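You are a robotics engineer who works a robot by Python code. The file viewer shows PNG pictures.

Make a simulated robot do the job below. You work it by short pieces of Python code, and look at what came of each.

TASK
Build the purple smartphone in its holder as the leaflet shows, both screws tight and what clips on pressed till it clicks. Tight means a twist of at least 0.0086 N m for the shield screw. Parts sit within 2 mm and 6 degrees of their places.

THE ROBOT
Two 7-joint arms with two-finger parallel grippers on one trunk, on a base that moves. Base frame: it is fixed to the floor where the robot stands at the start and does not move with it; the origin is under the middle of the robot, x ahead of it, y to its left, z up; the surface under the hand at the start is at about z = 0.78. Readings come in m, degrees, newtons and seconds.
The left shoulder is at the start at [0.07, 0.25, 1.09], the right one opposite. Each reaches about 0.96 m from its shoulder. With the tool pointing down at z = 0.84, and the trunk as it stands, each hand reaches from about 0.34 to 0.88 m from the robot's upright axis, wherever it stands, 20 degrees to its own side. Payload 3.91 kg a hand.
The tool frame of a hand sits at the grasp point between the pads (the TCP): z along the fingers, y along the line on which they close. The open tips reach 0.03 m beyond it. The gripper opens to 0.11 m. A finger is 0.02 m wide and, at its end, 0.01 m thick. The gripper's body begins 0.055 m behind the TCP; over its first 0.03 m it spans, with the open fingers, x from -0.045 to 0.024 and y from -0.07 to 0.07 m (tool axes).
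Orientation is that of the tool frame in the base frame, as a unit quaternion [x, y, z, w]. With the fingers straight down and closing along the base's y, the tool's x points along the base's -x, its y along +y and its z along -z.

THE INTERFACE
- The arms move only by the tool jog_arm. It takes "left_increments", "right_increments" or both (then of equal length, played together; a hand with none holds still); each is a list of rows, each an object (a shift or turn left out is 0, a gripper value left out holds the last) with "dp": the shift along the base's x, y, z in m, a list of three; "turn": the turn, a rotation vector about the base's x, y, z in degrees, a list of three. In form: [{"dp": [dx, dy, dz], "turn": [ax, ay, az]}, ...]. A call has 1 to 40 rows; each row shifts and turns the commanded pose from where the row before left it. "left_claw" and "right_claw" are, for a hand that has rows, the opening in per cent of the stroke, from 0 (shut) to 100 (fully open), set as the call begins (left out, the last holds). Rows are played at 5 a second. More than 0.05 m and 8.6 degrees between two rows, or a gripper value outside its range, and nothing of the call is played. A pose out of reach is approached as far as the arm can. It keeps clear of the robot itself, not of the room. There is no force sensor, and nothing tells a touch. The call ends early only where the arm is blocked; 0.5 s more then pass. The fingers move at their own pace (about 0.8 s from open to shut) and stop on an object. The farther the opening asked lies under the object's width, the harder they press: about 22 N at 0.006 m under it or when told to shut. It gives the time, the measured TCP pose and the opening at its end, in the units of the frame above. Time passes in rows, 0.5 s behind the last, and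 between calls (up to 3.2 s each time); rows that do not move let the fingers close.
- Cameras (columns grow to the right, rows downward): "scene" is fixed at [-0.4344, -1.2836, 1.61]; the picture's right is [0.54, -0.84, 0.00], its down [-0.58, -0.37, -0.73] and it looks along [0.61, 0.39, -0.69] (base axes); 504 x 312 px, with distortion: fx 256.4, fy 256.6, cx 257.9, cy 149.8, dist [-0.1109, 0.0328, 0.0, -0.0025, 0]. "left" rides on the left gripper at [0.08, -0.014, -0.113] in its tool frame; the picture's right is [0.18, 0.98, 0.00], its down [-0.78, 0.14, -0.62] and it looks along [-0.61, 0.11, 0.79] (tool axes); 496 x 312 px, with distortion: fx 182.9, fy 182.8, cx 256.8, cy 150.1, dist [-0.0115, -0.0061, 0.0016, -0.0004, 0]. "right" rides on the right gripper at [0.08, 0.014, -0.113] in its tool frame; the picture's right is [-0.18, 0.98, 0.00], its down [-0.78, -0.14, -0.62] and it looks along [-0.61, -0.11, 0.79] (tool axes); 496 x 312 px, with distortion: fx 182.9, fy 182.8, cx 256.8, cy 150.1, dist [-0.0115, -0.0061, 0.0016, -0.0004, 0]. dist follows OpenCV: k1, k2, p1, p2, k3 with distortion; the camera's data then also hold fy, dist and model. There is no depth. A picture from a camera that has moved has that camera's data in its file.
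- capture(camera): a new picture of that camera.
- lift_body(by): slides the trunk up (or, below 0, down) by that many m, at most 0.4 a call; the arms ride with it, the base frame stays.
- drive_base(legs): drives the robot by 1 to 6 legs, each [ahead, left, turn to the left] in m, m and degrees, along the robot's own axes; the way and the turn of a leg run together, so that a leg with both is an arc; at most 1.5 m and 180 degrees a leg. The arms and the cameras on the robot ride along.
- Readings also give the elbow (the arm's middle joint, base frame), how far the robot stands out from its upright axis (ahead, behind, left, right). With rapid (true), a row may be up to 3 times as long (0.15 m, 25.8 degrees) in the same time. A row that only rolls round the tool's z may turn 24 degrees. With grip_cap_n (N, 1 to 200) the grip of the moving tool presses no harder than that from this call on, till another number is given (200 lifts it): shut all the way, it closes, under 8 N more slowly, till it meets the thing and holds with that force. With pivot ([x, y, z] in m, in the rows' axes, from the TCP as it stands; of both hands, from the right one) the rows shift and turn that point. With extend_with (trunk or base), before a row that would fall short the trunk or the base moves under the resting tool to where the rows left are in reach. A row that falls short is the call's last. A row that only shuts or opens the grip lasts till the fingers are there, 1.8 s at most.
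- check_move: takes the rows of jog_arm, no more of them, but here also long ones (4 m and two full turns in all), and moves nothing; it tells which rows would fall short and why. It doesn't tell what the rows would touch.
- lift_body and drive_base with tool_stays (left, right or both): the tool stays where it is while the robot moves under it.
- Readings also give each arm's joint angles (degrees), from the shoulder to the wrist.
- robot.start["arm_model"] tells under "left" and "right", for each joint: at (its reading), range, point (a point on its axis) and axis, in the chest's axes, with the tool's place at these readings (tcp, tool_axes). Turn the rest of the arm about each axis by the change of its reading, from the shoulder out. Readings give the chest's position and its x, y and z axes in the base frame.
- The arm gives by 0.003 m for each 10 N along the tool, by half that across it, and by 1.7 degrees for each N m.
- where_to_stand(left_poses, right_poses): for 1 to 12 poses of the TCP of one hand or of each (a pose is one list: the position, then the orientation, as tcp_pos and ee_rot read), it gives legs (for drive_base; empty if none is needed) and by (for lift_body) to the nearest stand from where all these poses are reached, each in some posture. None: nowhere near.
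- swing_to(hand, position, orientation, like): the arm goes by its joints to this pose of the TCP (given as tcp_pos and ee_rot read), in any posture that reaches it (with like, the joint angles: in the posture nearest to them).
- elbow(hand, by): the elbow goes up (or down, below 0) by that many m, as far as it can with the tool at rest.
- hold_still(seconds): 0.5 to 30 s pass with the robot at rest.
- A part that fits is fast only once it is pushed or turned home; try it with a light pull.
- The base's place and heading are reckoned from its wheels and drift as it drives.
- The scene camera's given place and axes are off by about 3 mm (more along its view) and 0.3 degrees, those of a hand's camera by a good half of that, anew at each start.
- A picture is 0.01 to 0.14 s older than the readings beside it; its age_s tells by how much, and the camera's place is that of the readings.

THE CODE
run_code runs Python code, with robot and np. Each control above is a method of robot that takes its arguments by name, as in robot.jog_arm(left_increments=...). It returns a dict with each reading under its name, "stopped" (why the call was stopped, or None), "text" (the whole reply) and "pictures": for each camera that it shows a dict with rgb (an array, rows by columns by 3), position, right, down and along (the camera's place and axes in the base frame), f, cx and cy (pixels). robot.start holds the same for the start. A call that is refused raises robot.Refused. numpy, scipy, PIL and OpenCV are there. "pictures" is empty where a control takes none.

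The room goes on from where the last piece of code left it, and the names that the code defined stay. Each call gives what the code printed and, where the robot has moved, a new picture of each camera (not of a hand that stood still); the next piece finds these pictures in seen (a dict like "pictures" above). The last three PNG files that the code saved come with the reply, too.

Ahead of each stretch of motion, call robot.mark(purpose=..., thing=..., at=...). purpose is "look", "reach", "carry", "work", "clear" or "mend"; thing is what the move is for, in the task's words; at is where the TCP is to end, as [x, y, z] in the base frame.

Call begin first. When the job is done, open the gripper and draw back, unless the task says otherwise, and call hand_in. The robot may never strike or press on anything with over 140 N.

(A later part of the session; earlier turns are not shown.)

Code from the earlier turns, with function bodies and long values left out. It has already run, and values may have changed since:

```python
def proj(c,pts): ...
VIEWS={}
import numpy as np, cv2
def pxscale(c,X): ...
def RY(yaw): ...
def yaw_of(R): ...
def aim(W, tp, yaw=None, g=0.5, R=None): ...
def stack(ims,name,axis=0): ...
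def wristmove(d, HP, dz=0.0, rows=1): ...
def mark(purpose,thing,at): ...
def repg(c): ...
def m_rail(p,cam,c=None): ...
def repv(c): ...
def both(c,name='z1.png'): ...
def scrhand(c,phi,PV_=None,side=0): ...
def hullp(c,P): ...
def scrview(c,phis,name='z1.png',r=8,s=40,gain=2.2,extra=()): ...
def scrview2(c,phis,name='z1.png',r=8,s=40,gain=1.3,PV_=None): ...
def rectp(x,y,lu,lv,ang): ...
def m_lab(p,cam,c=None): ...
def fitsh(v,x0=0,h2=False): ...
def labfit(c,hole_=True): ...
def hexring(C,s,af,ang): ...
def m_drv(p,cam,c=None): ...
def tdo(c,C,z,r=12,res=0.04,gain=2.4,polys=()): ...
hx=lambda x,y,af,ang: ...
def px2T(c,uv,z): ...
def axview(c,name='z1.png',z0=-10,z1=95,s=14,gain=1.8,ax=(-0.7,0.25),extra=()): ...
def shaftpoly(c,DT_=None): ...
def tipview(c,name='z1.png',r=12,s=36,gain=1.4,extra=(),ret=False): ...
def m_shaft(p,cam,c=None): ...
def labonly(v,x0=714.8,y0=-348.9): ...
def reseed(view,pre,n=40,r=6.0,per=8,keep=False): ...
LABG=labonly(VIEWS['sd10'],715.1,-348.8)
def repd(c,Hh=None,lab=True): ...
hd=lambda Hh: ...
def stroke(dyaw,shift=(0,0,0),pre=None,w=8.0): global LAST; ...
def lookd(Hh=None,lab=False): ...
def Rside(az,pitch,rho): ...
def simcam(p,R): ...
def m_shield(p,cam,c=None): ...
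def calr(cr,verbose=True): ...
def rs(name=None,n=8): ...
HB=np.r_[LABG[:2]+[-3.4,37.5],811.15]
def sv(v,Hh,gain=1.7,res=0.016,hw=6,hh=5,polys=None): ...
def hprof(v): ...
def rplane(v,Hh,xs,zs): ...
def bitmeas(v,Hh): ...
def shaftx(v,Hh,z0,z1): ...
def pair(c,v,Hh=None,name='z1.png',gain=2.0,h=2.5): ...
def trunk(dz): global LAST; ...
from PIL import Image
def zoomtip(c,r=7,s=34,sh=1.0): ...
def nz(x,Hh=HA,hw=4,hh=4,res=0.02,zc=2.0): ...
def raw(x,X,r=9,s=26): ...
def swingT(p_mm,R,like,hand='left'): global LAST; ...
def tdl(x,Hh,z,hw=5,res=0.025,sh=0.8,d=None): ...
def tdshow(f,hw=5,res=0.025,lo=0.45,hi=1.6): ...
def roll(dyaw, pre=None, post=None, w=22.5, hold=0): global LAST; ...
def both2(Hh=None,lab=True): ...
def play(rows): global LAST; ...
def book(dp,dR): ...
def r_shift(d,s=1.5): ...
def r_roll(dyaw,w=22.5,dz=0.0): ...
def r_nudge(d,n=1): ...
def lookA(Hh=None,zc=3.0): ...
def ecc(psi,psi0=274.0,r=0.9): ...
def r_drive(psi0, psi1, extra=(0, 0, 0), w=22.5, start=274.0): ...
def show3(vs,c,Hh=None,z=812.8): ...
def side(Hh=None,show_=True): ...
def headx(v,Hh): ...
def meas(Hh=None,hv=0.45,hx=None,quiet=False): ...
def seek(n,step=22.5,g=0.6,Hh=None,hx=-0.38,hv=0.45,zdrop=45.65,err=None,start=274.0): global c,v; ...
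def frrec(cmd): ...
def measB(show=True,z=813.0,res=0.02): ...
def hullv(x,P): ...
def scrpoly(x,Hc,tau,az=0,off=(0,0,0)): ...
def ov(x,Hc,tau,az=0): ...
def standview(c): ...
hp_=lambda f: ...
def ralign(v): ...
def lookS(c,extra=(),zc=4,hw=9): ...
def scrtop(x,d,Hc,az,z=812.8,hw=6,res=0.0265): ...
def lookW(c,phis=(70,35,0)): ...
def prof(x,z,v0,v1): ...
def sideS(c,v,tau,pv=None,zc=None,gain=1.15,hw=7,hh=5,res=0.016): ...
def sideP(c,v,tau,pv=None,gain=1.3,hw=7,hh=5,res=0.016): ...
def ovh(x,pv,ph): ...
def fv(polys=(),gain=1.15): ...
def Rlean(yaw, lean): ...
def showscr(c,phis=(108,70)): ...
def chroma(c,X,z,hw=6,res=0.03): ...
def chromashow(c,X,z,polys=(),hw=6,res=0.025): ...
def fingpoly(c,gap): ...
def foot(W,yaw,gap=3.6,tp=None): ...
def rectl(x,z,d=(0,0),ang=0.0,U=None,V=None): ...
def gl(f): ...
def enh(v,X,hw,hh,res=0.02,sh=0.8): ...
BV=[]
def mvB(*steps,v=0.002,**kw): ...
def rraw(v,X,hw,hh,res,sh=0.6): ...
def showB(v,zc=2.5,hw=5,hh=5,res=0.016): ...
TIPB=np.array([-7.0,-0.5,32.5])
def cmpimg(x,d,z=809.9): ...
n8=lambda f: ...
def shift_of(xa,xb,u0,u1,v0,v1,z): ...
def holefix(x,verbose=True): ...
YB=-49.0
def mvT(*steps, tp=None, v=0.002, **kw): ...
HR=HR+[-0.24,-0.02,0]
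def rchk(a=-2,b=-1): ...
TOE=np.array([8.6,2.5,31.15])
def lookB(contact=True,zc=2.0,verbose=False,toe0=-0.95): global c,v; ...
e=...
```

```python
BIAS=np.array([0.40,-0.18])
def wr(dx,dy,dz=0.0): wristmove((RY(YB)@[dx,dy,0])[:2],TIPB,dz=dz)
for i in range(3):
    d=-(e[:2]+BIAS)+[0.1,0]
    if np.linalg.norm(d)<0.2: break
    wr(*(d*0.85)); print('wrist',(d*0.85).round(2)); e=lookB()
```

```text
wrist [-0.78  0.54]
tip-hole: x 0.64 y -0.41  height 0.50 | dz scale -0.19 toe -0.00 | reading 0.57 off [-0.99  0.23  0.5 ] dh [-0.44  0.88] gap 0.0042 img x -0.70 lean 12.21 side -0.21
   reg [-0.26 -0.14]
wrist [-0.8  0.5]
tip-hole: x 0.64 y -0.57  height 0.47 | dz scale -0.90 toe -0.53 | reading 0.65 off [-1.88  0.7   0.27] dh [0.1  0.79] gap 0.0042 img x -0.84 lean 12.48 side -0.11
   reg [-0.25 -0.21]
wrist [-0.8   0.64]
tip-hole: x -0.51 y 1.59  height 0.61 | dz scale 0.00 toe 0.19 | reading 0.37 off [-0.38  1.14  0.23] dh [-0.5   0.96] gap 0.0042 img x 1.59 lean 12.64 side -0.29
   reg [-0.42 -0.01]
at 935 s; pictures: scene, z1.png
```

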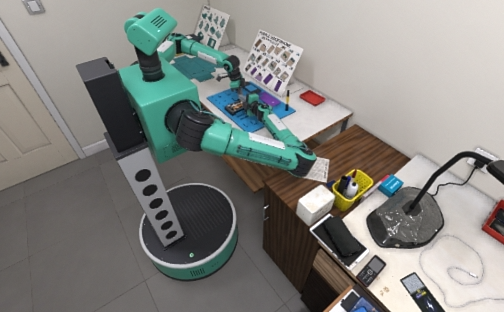

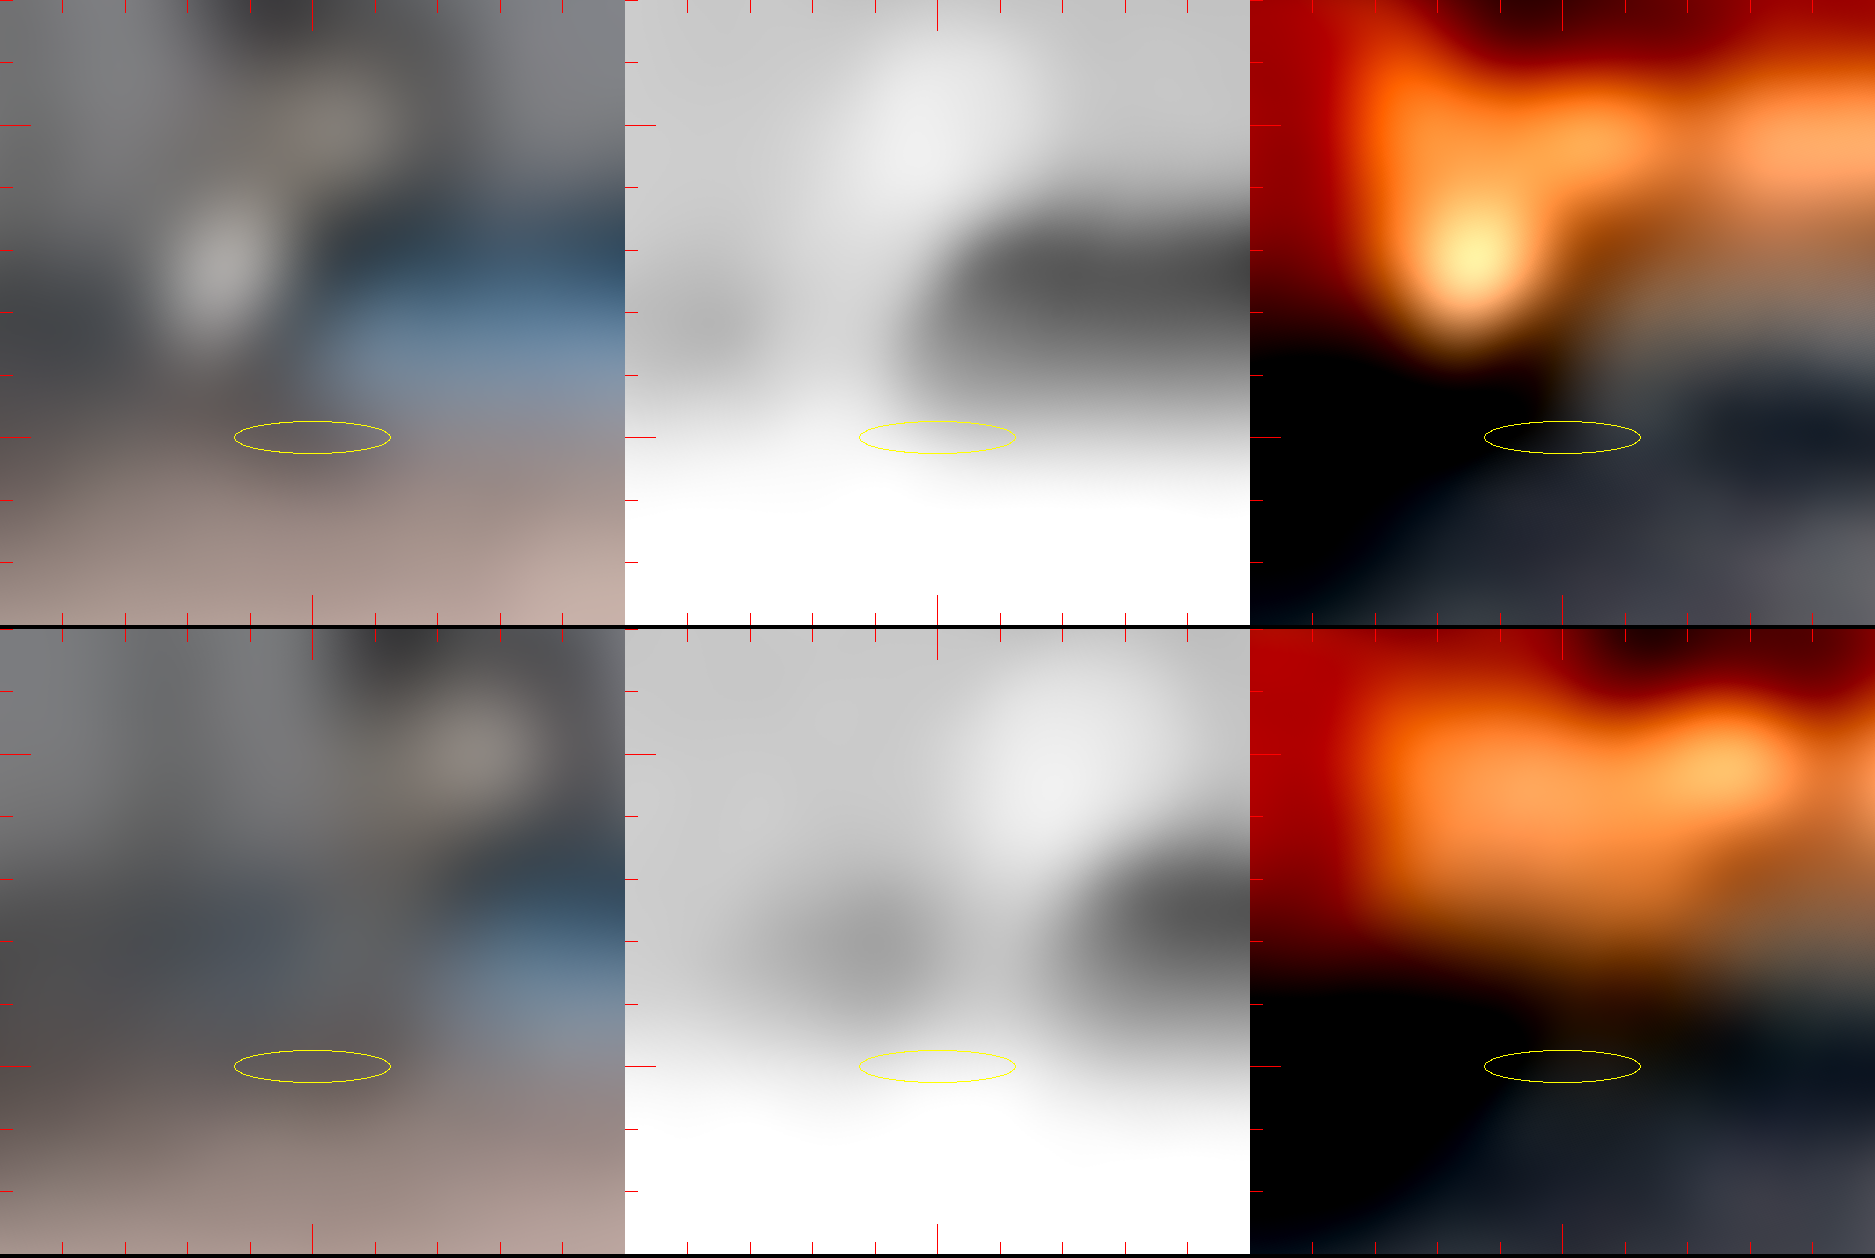

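```python
wr(1.15,-1.55); e=lookB(); print('estimate',(e[:2]+BIAS).round(2))
```

```text
tip-hole: x -0.30 y 0.55  height 0.65 | dz scale 0.01 toe 0.15 | reading -0.23 off [0.26 0.79 0.45] dh [-0.5   0.96] gap 0.0042 img x 0.63 lean 12.70 side -0.18
   reg [-0.41 -0.28]
estimate [0.1  0.37]
at 936 s; pictures: scene, z1.png
```

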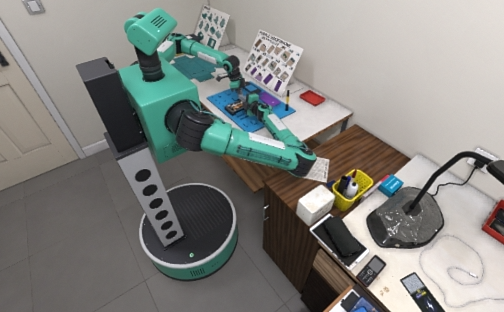

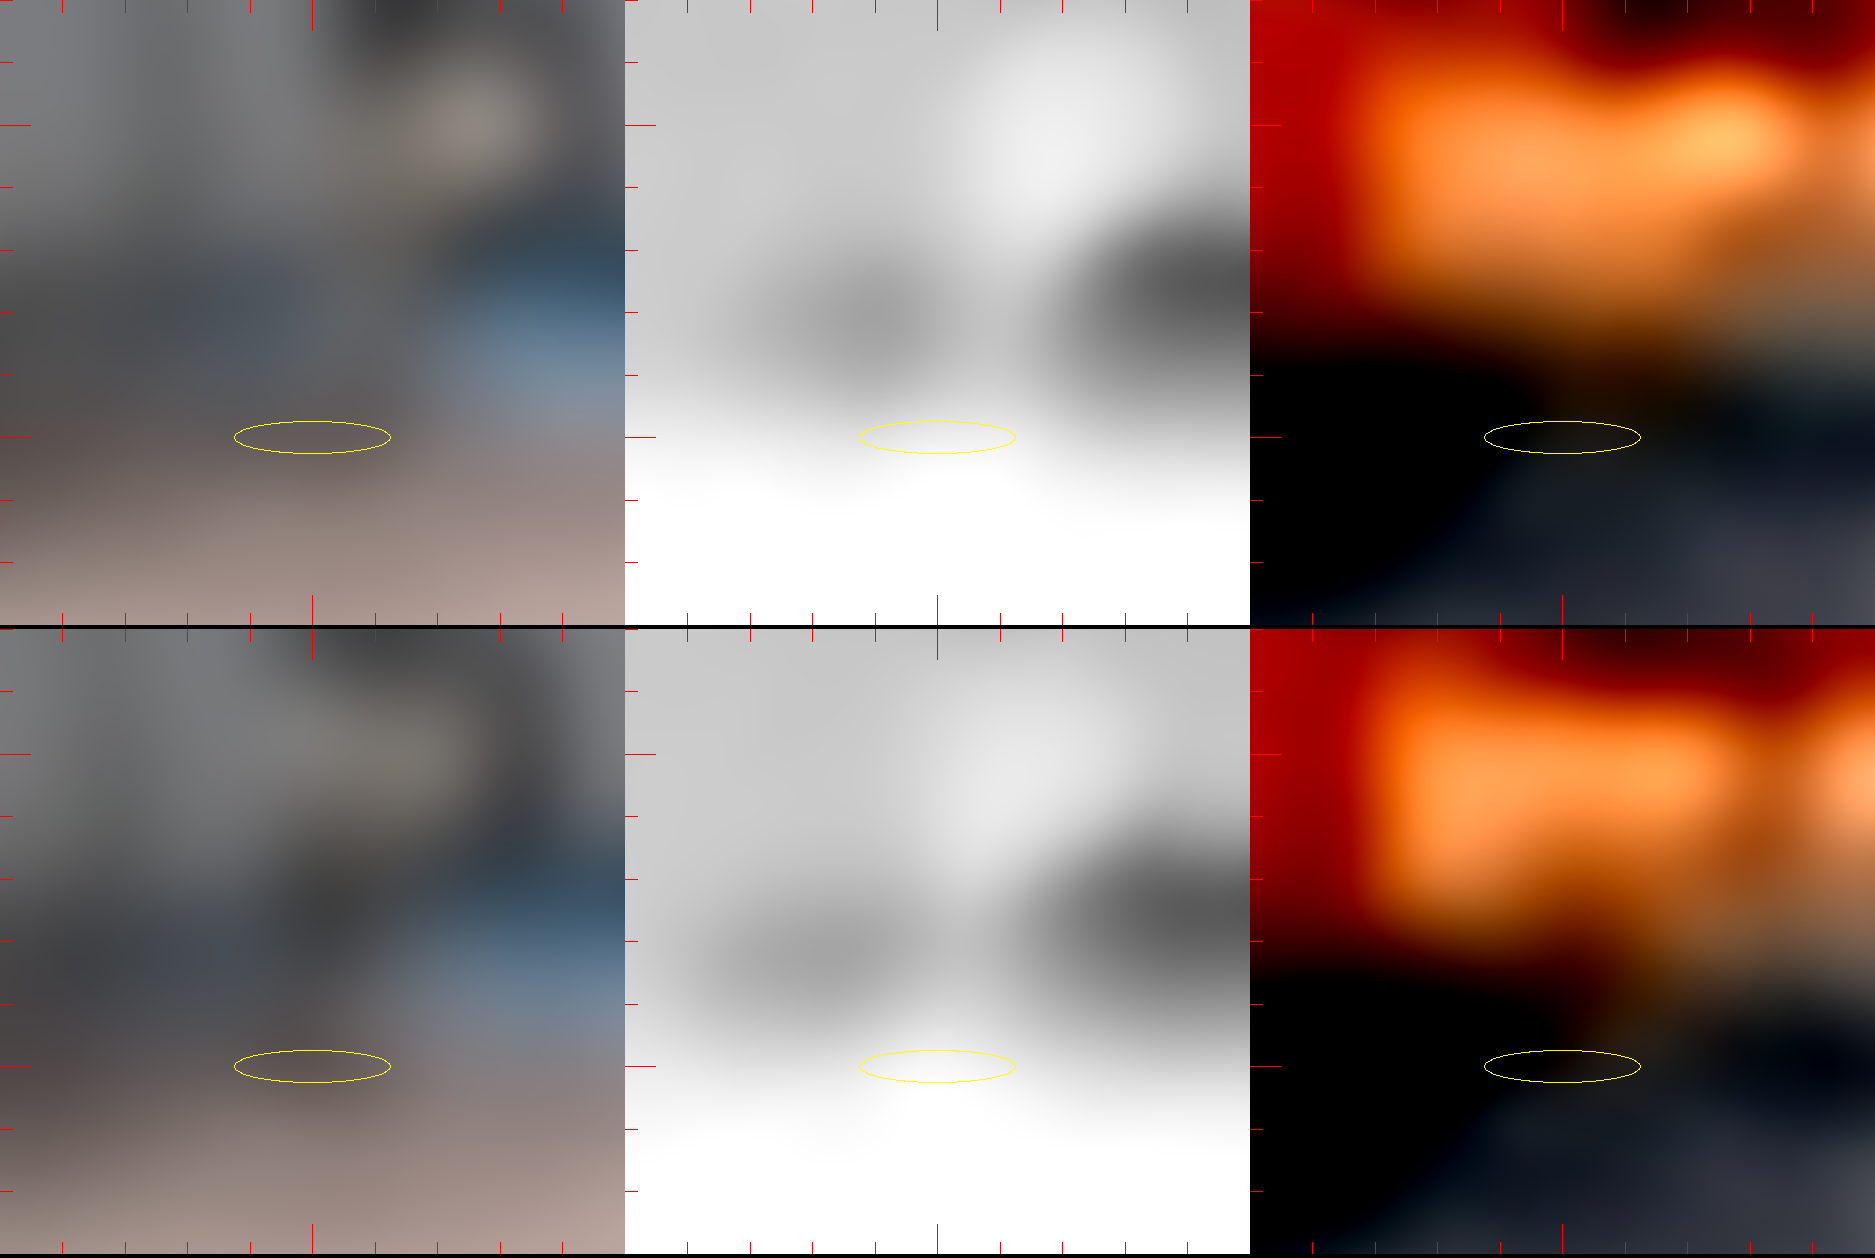

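```python
wr(0.0,-0.3); e=lookB(); print('estimate',(e[:2]+BIAS).round(2))
```

```text
tip-hole: x -0.27 y 0.42  height 0.59 | dz scale -0.26 toe 0.01 | reading -0.23 off [0.36 1.07 0.38] dh [-0.33  0.99] gap 0.0042 img x 0.50 lean 12.72 side -0.19
   reg [-0.37 -0.08]
estimate [0.13 0.24]
at 936 s; pictures: scene, z1.png
```

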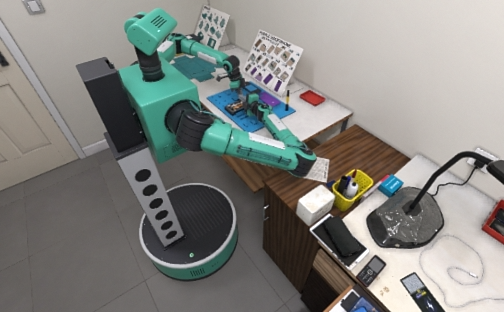

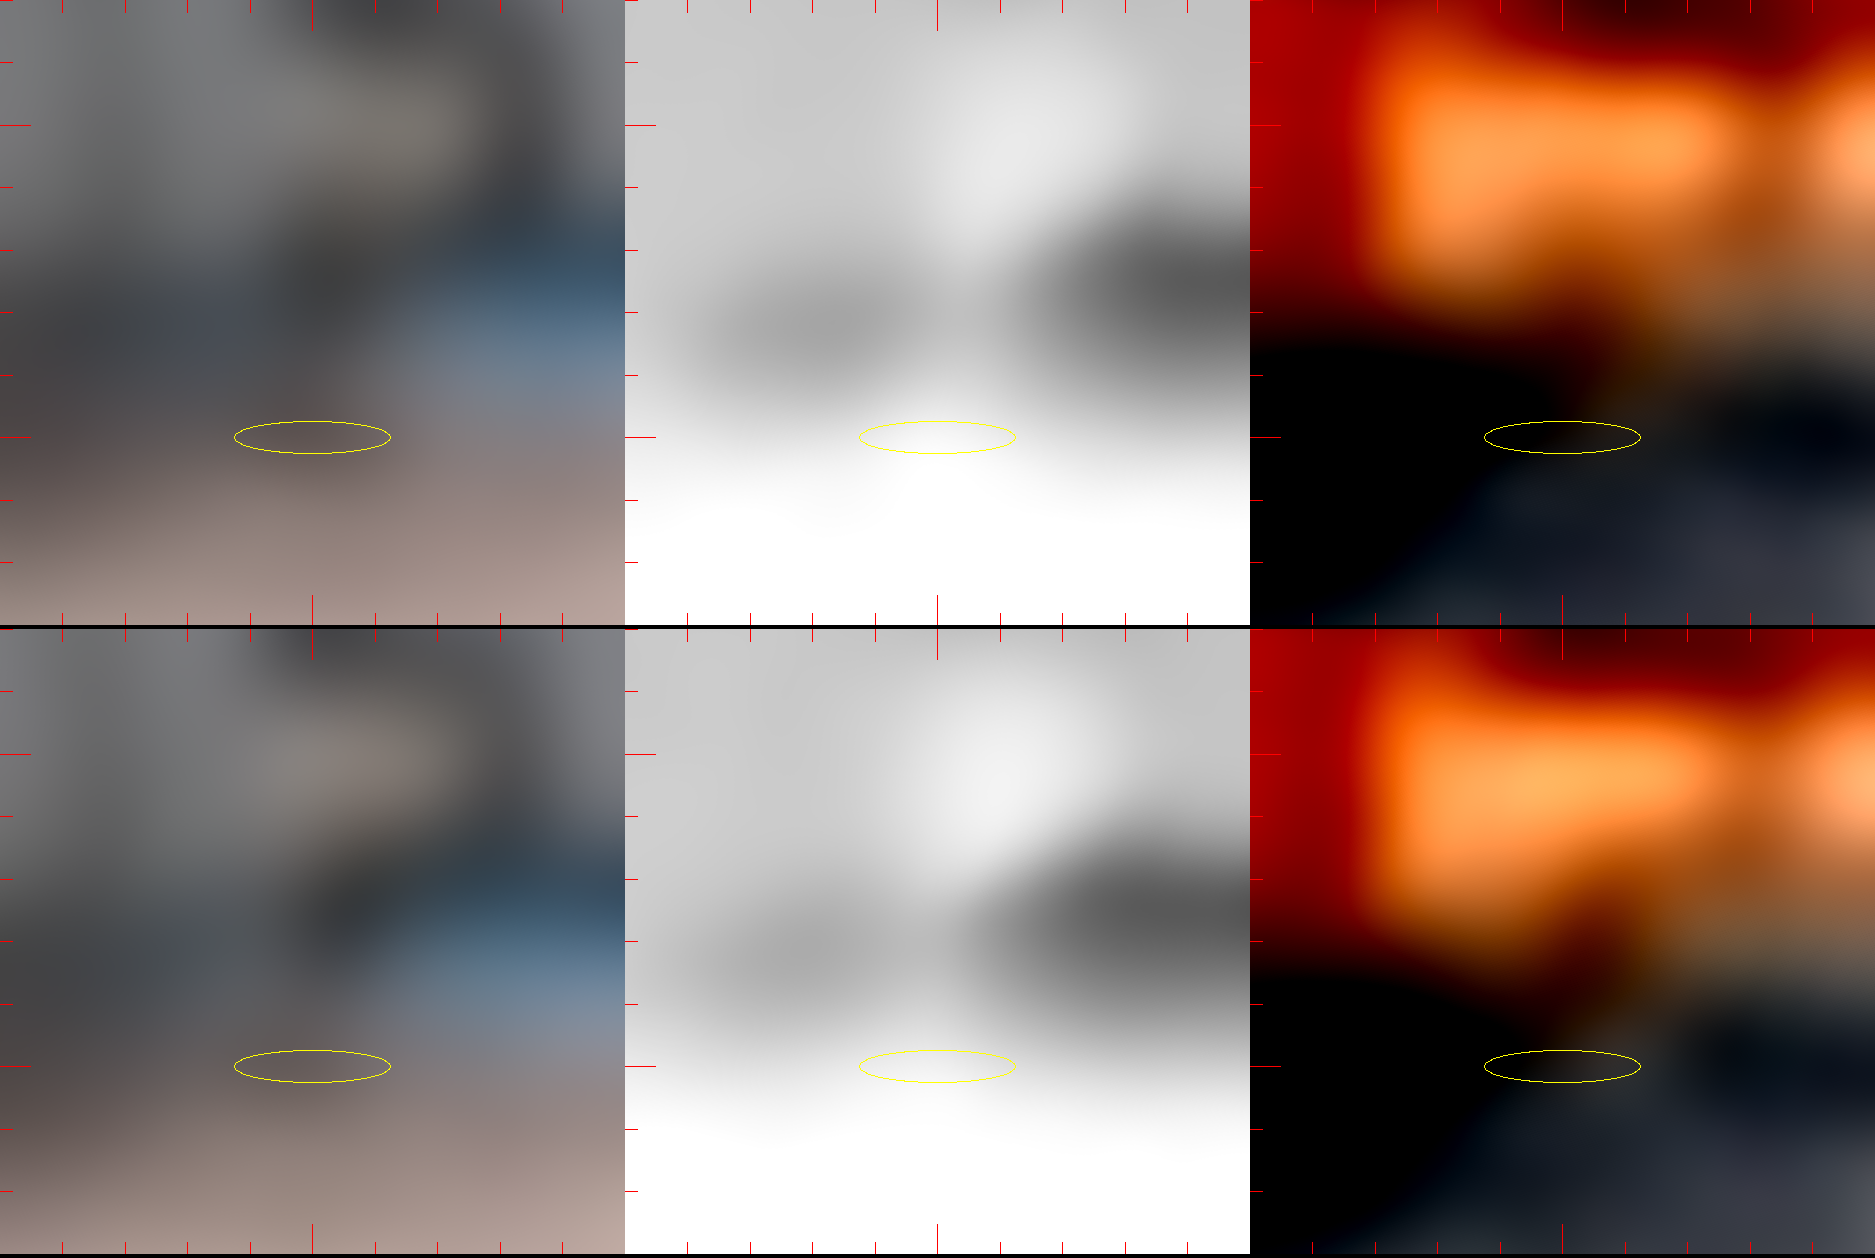

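```python
mvT((0,0,-1.2),tp=TOE,v=0.002); e=lookB(); print('estimate',(e[:2]+BIAS).round(2))
```

```text
tip-hole: x -0.22 y 0.39  height 0.58 | dz scale -0.23 toe 0.11 | reading -0.19 off [0.31 1.06 1.55] dh [-0.32  0.98] gap 0.0042 img x 0.44 lean 12.80 side -0.19
   reg [-0.35 -0.12]
estimate [0.18 0.21]
at 937 s; pictures: scene, z1.png
```

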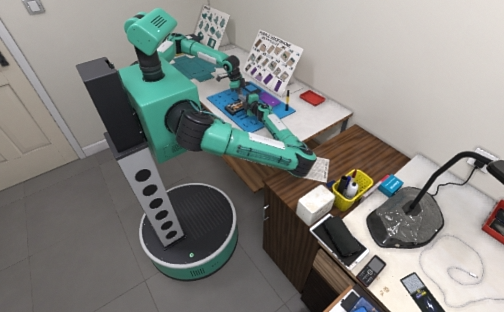

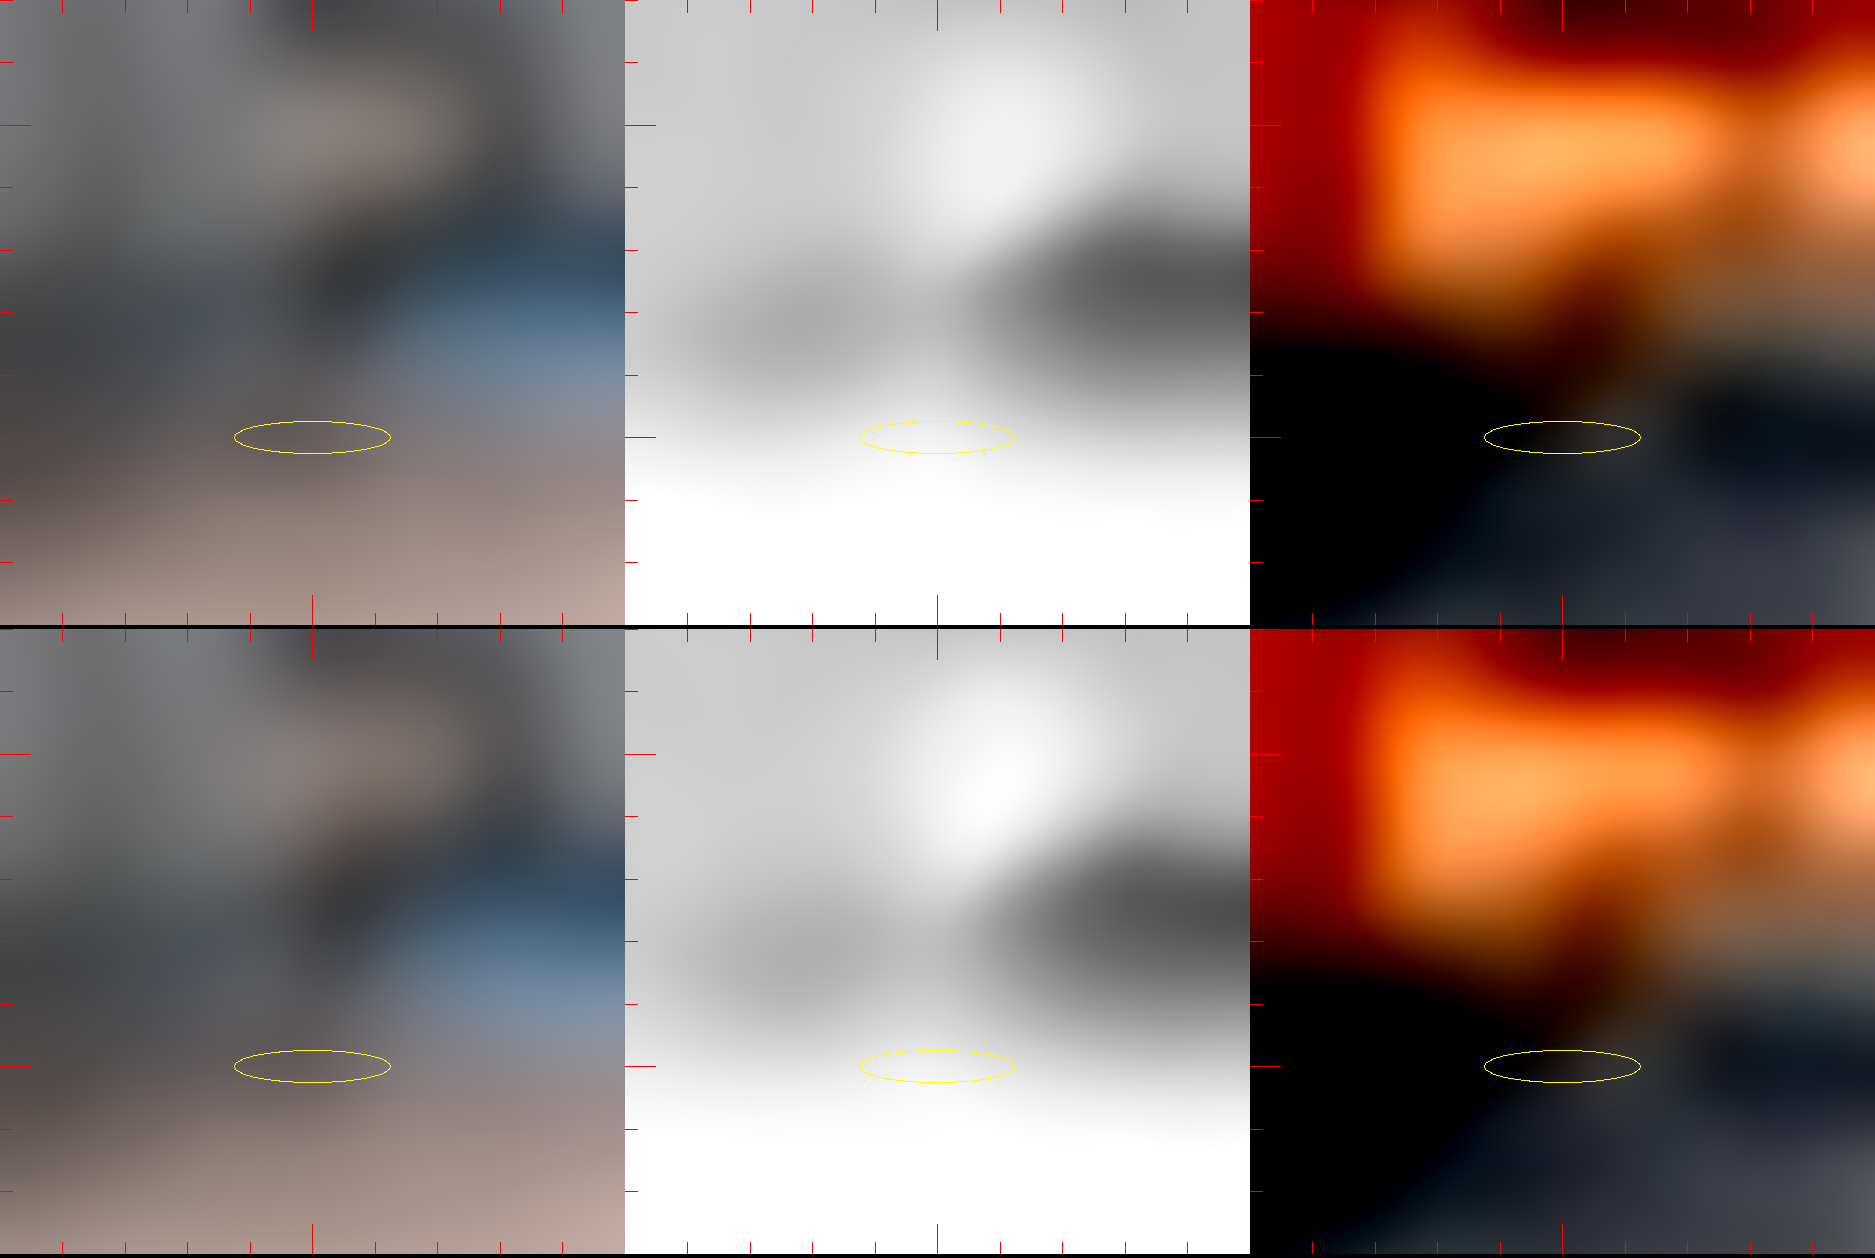

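```python
mark('carry','screw B into its hole',aim(HB-[0,0,1.3],TIPB,-49)[0])
mvT((0,0,0,-1.7),tp=TOE,v=0.002,wmax=0.9); e=lookB(); print('estimate',(e[:2]+BIAS).round(2))
```

```text
tip-hole: x -0.28 y 0.52  height 0.29 | dz scale -0.11 toe 0.03 | reading 0.08 off [0.4  1.18 1.67] dh [-0.41  0.8 ] gap 0.0039 img x 0.59 lean 11.29 side -0.53
   reg [-0.42  0.01]
estimate [0.12 0.34]
at 937 s; pictures: scene, z1.png
```

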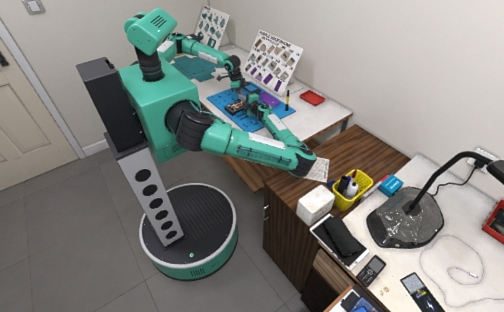

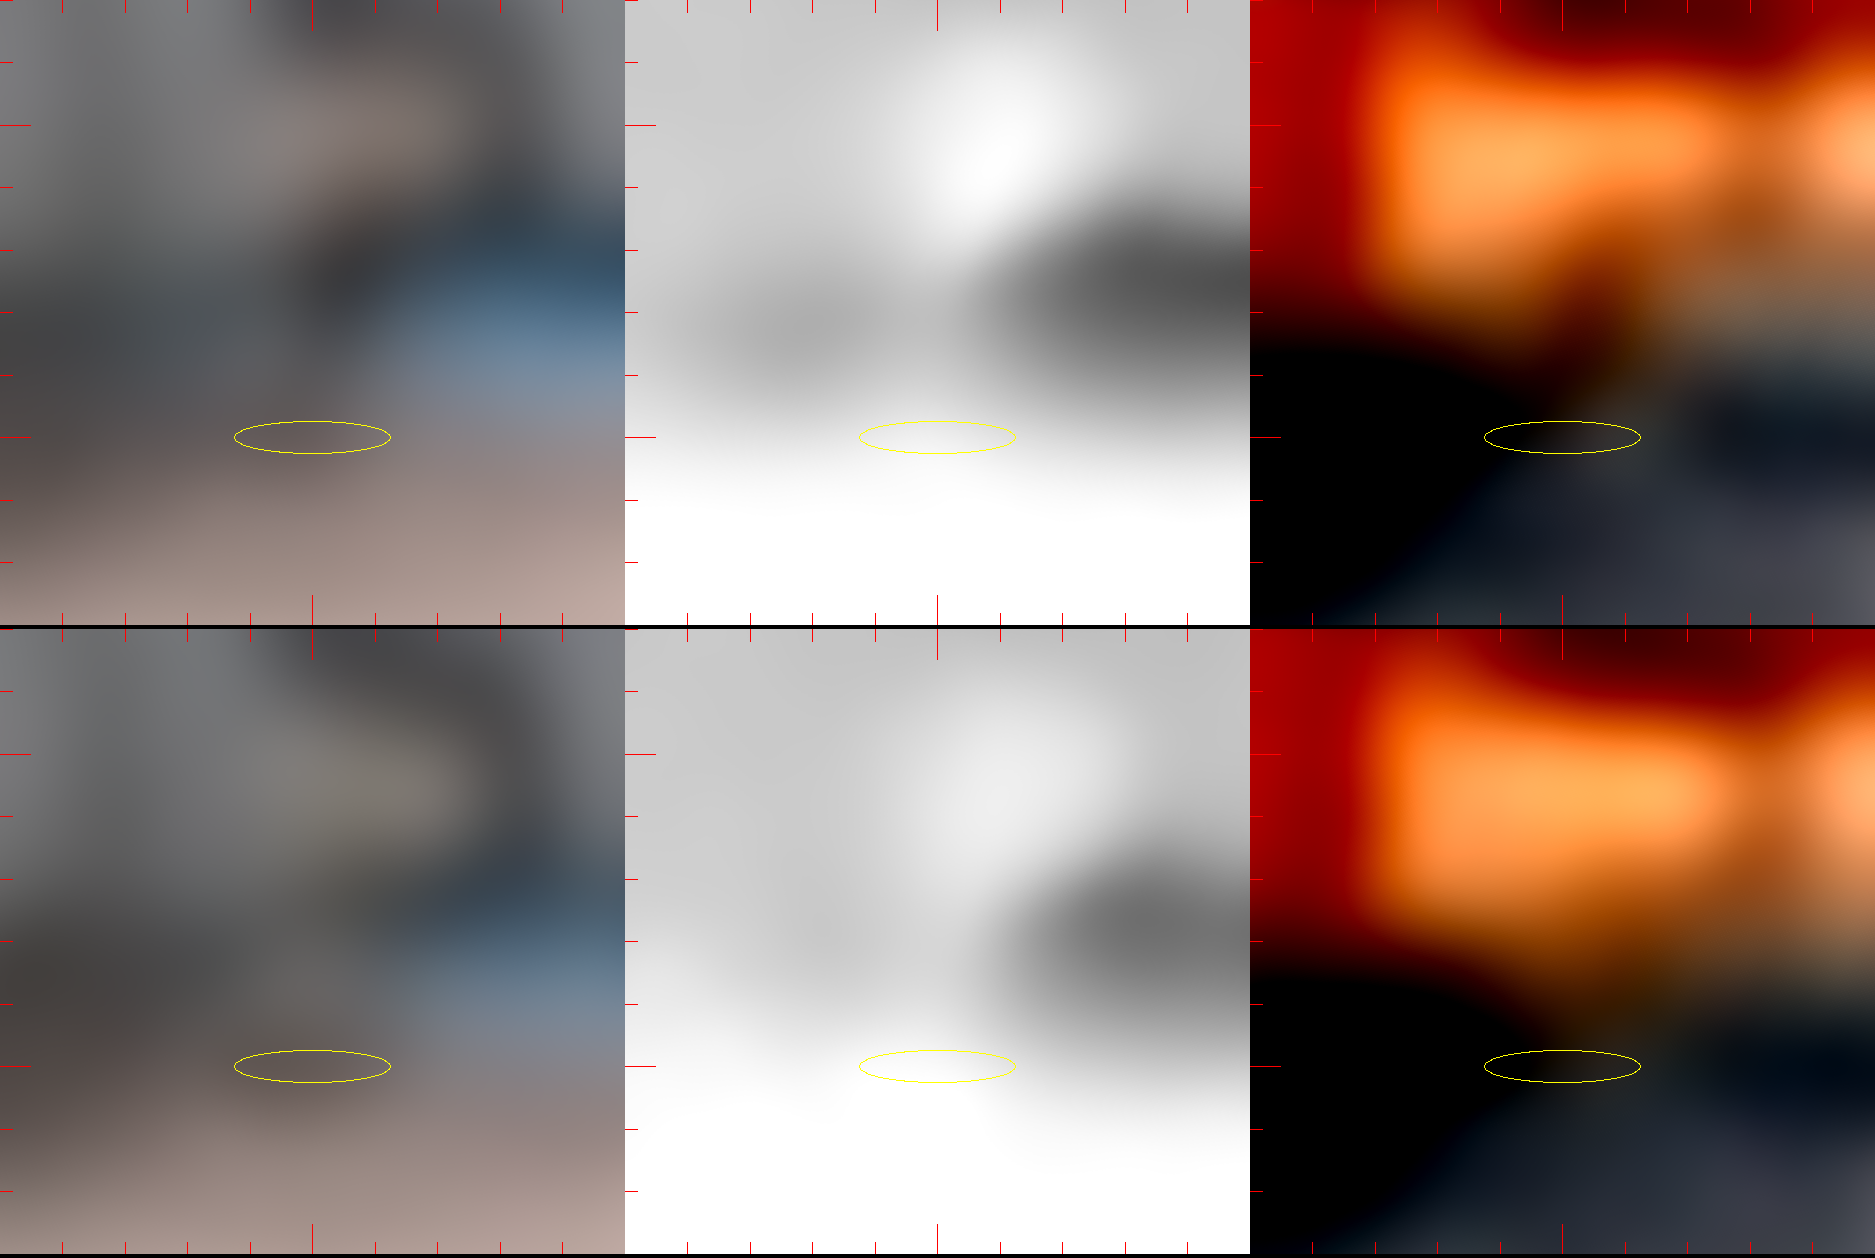

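```python
mvT((0,-0.25,0,-1.7),tp=TOE,v=0.002,wmax=0.9); e=lookB(); print('estimate',(e[:2]+BIAS).round(2))
```

```text
tip-hole: x -0.52 y 0.04  height -0.35 | dz scale -0.20 toe 0.02 | reading -0.21 off [0.62 0.69 1.6 ] dh [-0.24  0.74] gap 0.0038 img x 0.33 lean 9.08 side -0.54
   reg [-0.38 -0.07]
estimate [-0.12 -0.14]
at 938 s; pictures: scene, z1.png
```

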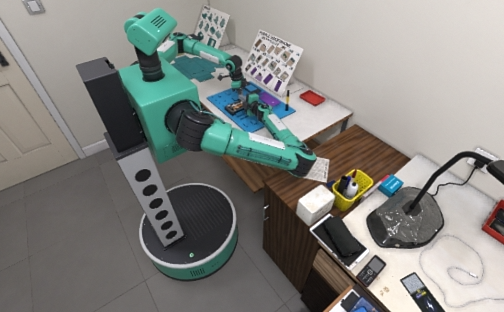

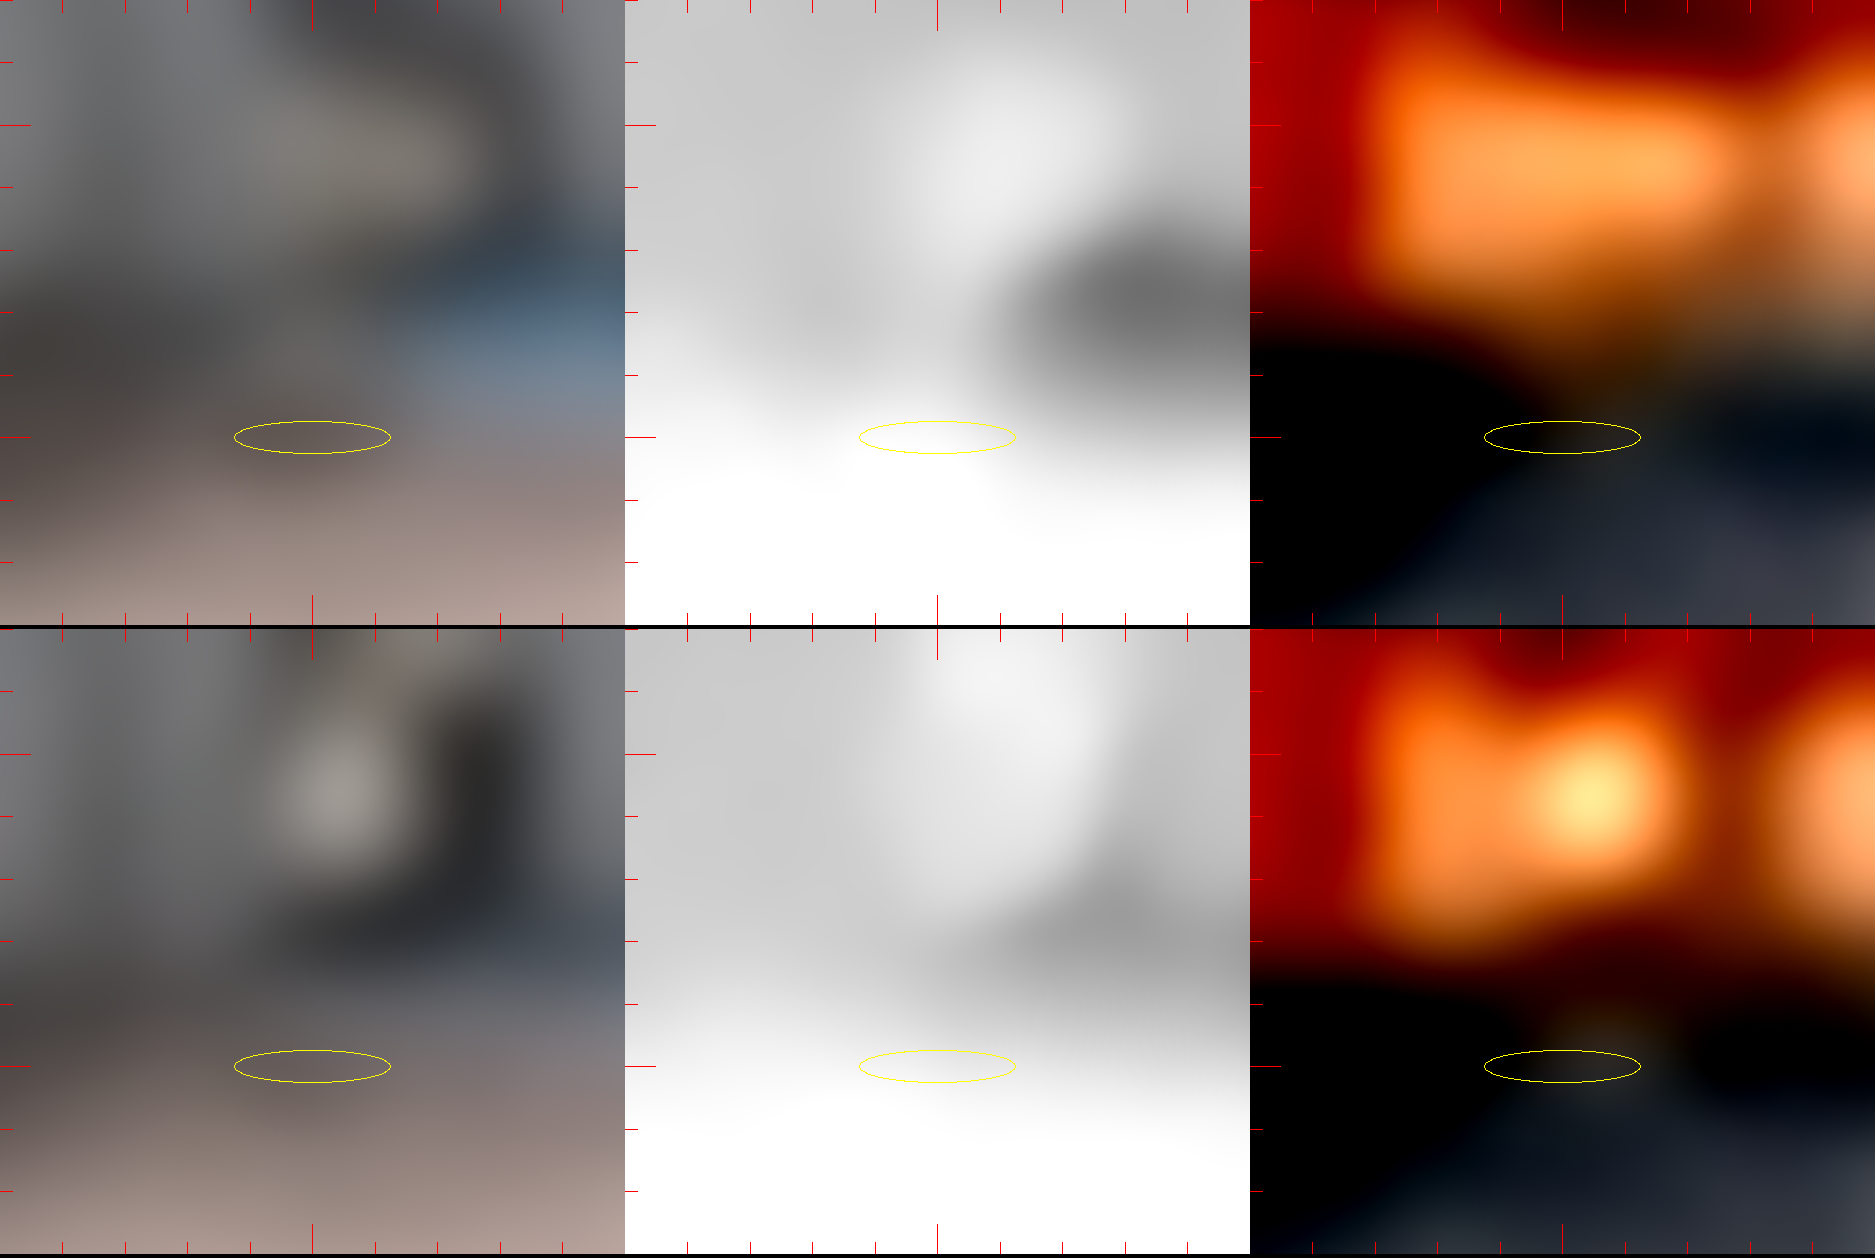

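```python
ims=[]
for cc,vv,_,t in BV[-2:]:
    f_=rraw(vv,HR+[0,0,5],8,9,0.02,sh=1.2); lo,hi=15,120; im=(np.clip((f_-lo)/(hi-lo),0,1)*255).astype(np.uint8).copy()
    cv2.ellipse(im,(400,700),(62,14),0,0,360,(255,255,0),1)
    for k in range(0,14): cv2.line(im,(0,700-50*k),(12 if k%5 else 30,700-50*k),(255,0,0),1)
    ims.append(im)
stack(ims,'z1.png',axis=1); rchk()
holefix(BV[-2][0]); holefix(BV[-1][0])
for n_,b in dict(ped=(684,704,-268,-225,793),rails=(600,660,-436,-392,795.9),spk=(602,620,-356,-312,811),bar=(635,655,-318,-305,809.9),li=(670,682,-317.5,-308,809.9),lab=(704,714,-367,-354,811.15)).items():
    print(n_,shift_of(BV[-2][0],BV[-1][0],*b))
```

```text
post1 down 0.15 west -0.08 | rail down 0.15 west -0.02 | label down 0.13 west -0.14 | flex down 0.09 west 0.03 | holder down 0.14 west -0.08 | wall down 0.08 west -0.12 | 
   lab [-0.08  0.75] res 0.16
   spk [-0.34  0.26] res 0.20
   jack [-0.26  0.23] res 0.38
   sock [-0.49 -0.06] res 0.24
   flexO [-0.41  0.41] res 0.15
   rimN [-1.2   0.74] res 0.17
   hole shift [-0.41  0.8 ] ang 0.36 scale 0.0008
   lab [0.09 0.64] res 0.11
   spk [-0.21  0.11] res 0.19
   jack [-0.13  0.11] res 0.37
   sock [-0.42 -0.11] res 0.22
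   flexO [-0.22  0.4 ] res 0.15
   rimN [-1.04  0.69] res 0.12
   hole shift [-0.24  0.73] ang 0.37 scale 0.0015
ped (array([-0.13,  0.01]), 0.18)
rails (array([ 0.18, -0.35]), 0.11)
spk (array([ 0.08, -0.08]), 0.1)
bar (array([ 0.03, -0.03]), 0.04)
li (array([0.03, 0.01]), 0.2)
lab (array([ 0.21, -0.06]), 0.12)
at 938 s; pictures: z1.png
```

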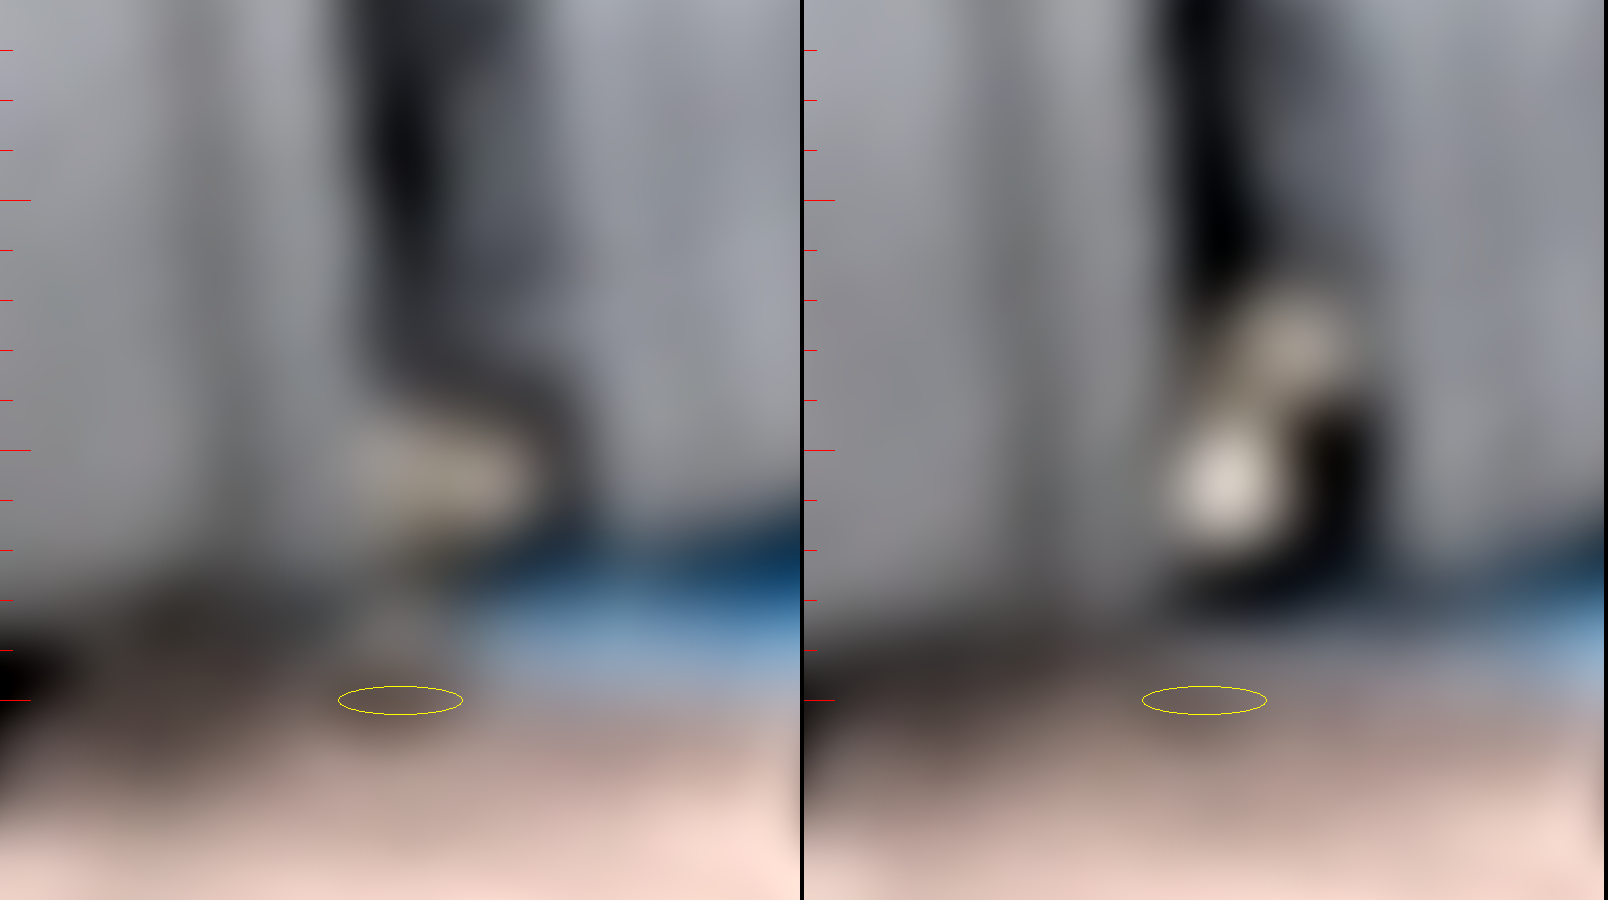

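```python
keys=list(VIEWS.keys()); cand=[]
for i,k in enumerate(keys):
    x=VIEWS[k]
    if x.get('cam')!='left' or 'R' not in x or 'mask' not in x or i<470: continue
    uv=proj(x,HB*1e-3).ravel(); ul=proj(x,np.r_[LABG[:2],811.15]*1e-3).ravel()
    if 5<uv[0]<490 and 5<uv[1]<305 and x['mask'][int(uv[1]),int(uv[0])]==0:
        sc=np.sqrt(abs(np.linalg.det(pxscale(x,HB*1e-3)))); o=x['position']*1e3-HB
        cand.append((i,k,round(yaw_of(x['R'])),round(float(1/sc),2),o.round().astype(int).tolist()))
print(len(cand))
last=None
for t in cand:
    if last is None or np.linalg.norm(np.array(t[4])-last)>12: print(t)
    last=np.array(t[4])
```

```text
118
(553, 'in1', 176, 0.97, [70, 11, 164])
(554, 'in2', 176, 0.95, [75, 11, 150])
(560, 'in7', 176, 0.98, [73, 10, 163])
(572, 'sd10', -86, 0.98, [-5, 30, 216])
(580, 'sd_267', -131, 1.02, [57, 24, 204])
(581, 'sd_268', -176, 1.21, [99, -24, 204])
(598, 'sd_283', 94, 1.46, [42, -128, 203])
(600, 'sd_285', 4, 1.16, [-63, -72, 203])
(604, 'sd_289', -176, 1.21, [97, -26, 206])
(606, 'sd_291', -86, 0.94, [-2, 31, 206])
(608, 'sd_293', -125, 0.99, [49, 27, 204])
(622, 'sd_307', 100, 1.44, [46, -123, 204])
(626, 'sd_311', -99, 0.95, [14, 34, 205])
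(636, 'sd_321', -176, 1.2, [97, -26, 204])
(638, 'sd_323', 94, 1.44, [38, -127, 203])
(640, 'sd_325', 4, 1.15, [-62, -71, 202])
(642, 'sd_327', -51, 0.96, [-47, 3, 202])
(644, 'sd_329', -86, 0.93, [-4, 31, 204])
(648, 'sd_333', -176, 1.2, [96, -26, 204])
(650, 'sd_335', 94, 1.44, [37, -127, 203])
(652, 'sd_337', 4, 1.15, [-62, -69, 202])
(654, 'sd_339', -51, 0.95, [-47, 4, 202])
(656, 'sd_341', -86, 0.93, [-4, 31, 203])
(658, 'sd_343', -176, 1.2, [96, -28, 204])
(660, 'sd_345', 94, 1.45, [40, -129, 201])
(662, 'sd_347', 4, 1.15, [-62, -71, 201])
(664, 'sd_349', -51, 0.95, [-45, 2, 202])
(666, 'sd_351', -87, 0.92, [-3, 30, 202])
(670, 'sd_355', -176, 1.2, [97, -28, 203])
(674, 'sd_359', 4, 1.15, [-63, -73, 201])
(676, 'sd_361', -86, 0.92, [-5, 30, 203])
(682, 'sd_367', -131, 1.01, [57, 23, 202])
(684, 'sd_369', -176, 1.2, [97, -27, 203])
(694, 'sd_379', 94, 1.45, [38, -128, 202])
(698, 'sd_383', 49, 1.35, [-25, -120, 201])
(702, 'sd_387', 27, 1.26, [-49, -99, 201])
(704, 'sd_389', 4, 1.15, [-63, -69, 201])
(706, 'sd_391', -18, 1.06, [-66, -38, 202])
(708, 'sd_393', -41, 0.98, [-55, -8, 201])
(728, 'sd_413', -168, 1.17, [93, -16, 203])
(738, 'sd_423', -177, 1.2, [96, -30, 203])
(742, 'sd_427', 165, 1.28, [99, -55, 203])
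(752, 'sd_437', 93, 1.43, [35, -127, 201])
(755, 'sd_440', -176, 1.14, [71, 20, 206])
(782, 'b_466', -176, 0.95, [71, 24, 155])
(787, 'd_470', 162, 0.94, [74, -8, 149])
(800, 'pw_483', 179, 0.78, [43, 79, 132])
(804, 's_487', -175, 0.99, [73, 23, 160])
(806, 's_489', -178, 1.13, [86, -62, 206])
(811, 'pd_494', 97, 0.56, [23, 0, 135])
(819, 'lp_502', 111, 1.14, [-16, 137, 143])
(837, 's_520', 6, 1.34, [-77, -128, 206])
at 938 s; pictures: none, as the robot has not moved
```

```python
ims=[]
for k in ['pd_494','pd_495','pd_496','pd_497','pd_498','pd_499','pd_501','pw_483']:
    x=VIEWS[k]; f_,_=tdl(x,HB,811.15,hw=5,res=0.021,d=np.zeros(2),sh=0.8); im=np.clip((f_-20)*1.35,0,255).astype(np.uint8).copy()
    cv2.circle(im,(238,238),int(1.25/0.021),(0,255,0),1); cv2.putText(im,k+str((x['position']*1e3-HB).round().astype(int)),(5,20),0,0.6,(255,0,0),2); ims.append(im)
stack([np.hstack(ims[:4]),np.hstack(ims[4:])],'z1.png',axis=0)
x=VIEWS['pd_496']; f_,_=tdl(x,HB+[6,-18,0],811.15,hw=32,res=0.05,d=np.zeros(2),sh=0.5); Image.fromarray(np.clip(f_*1.4,0,255).astype(np.uint8)).save('z2.png')
```

```text
at 938 s; pictures: z1.png, z2.png
```

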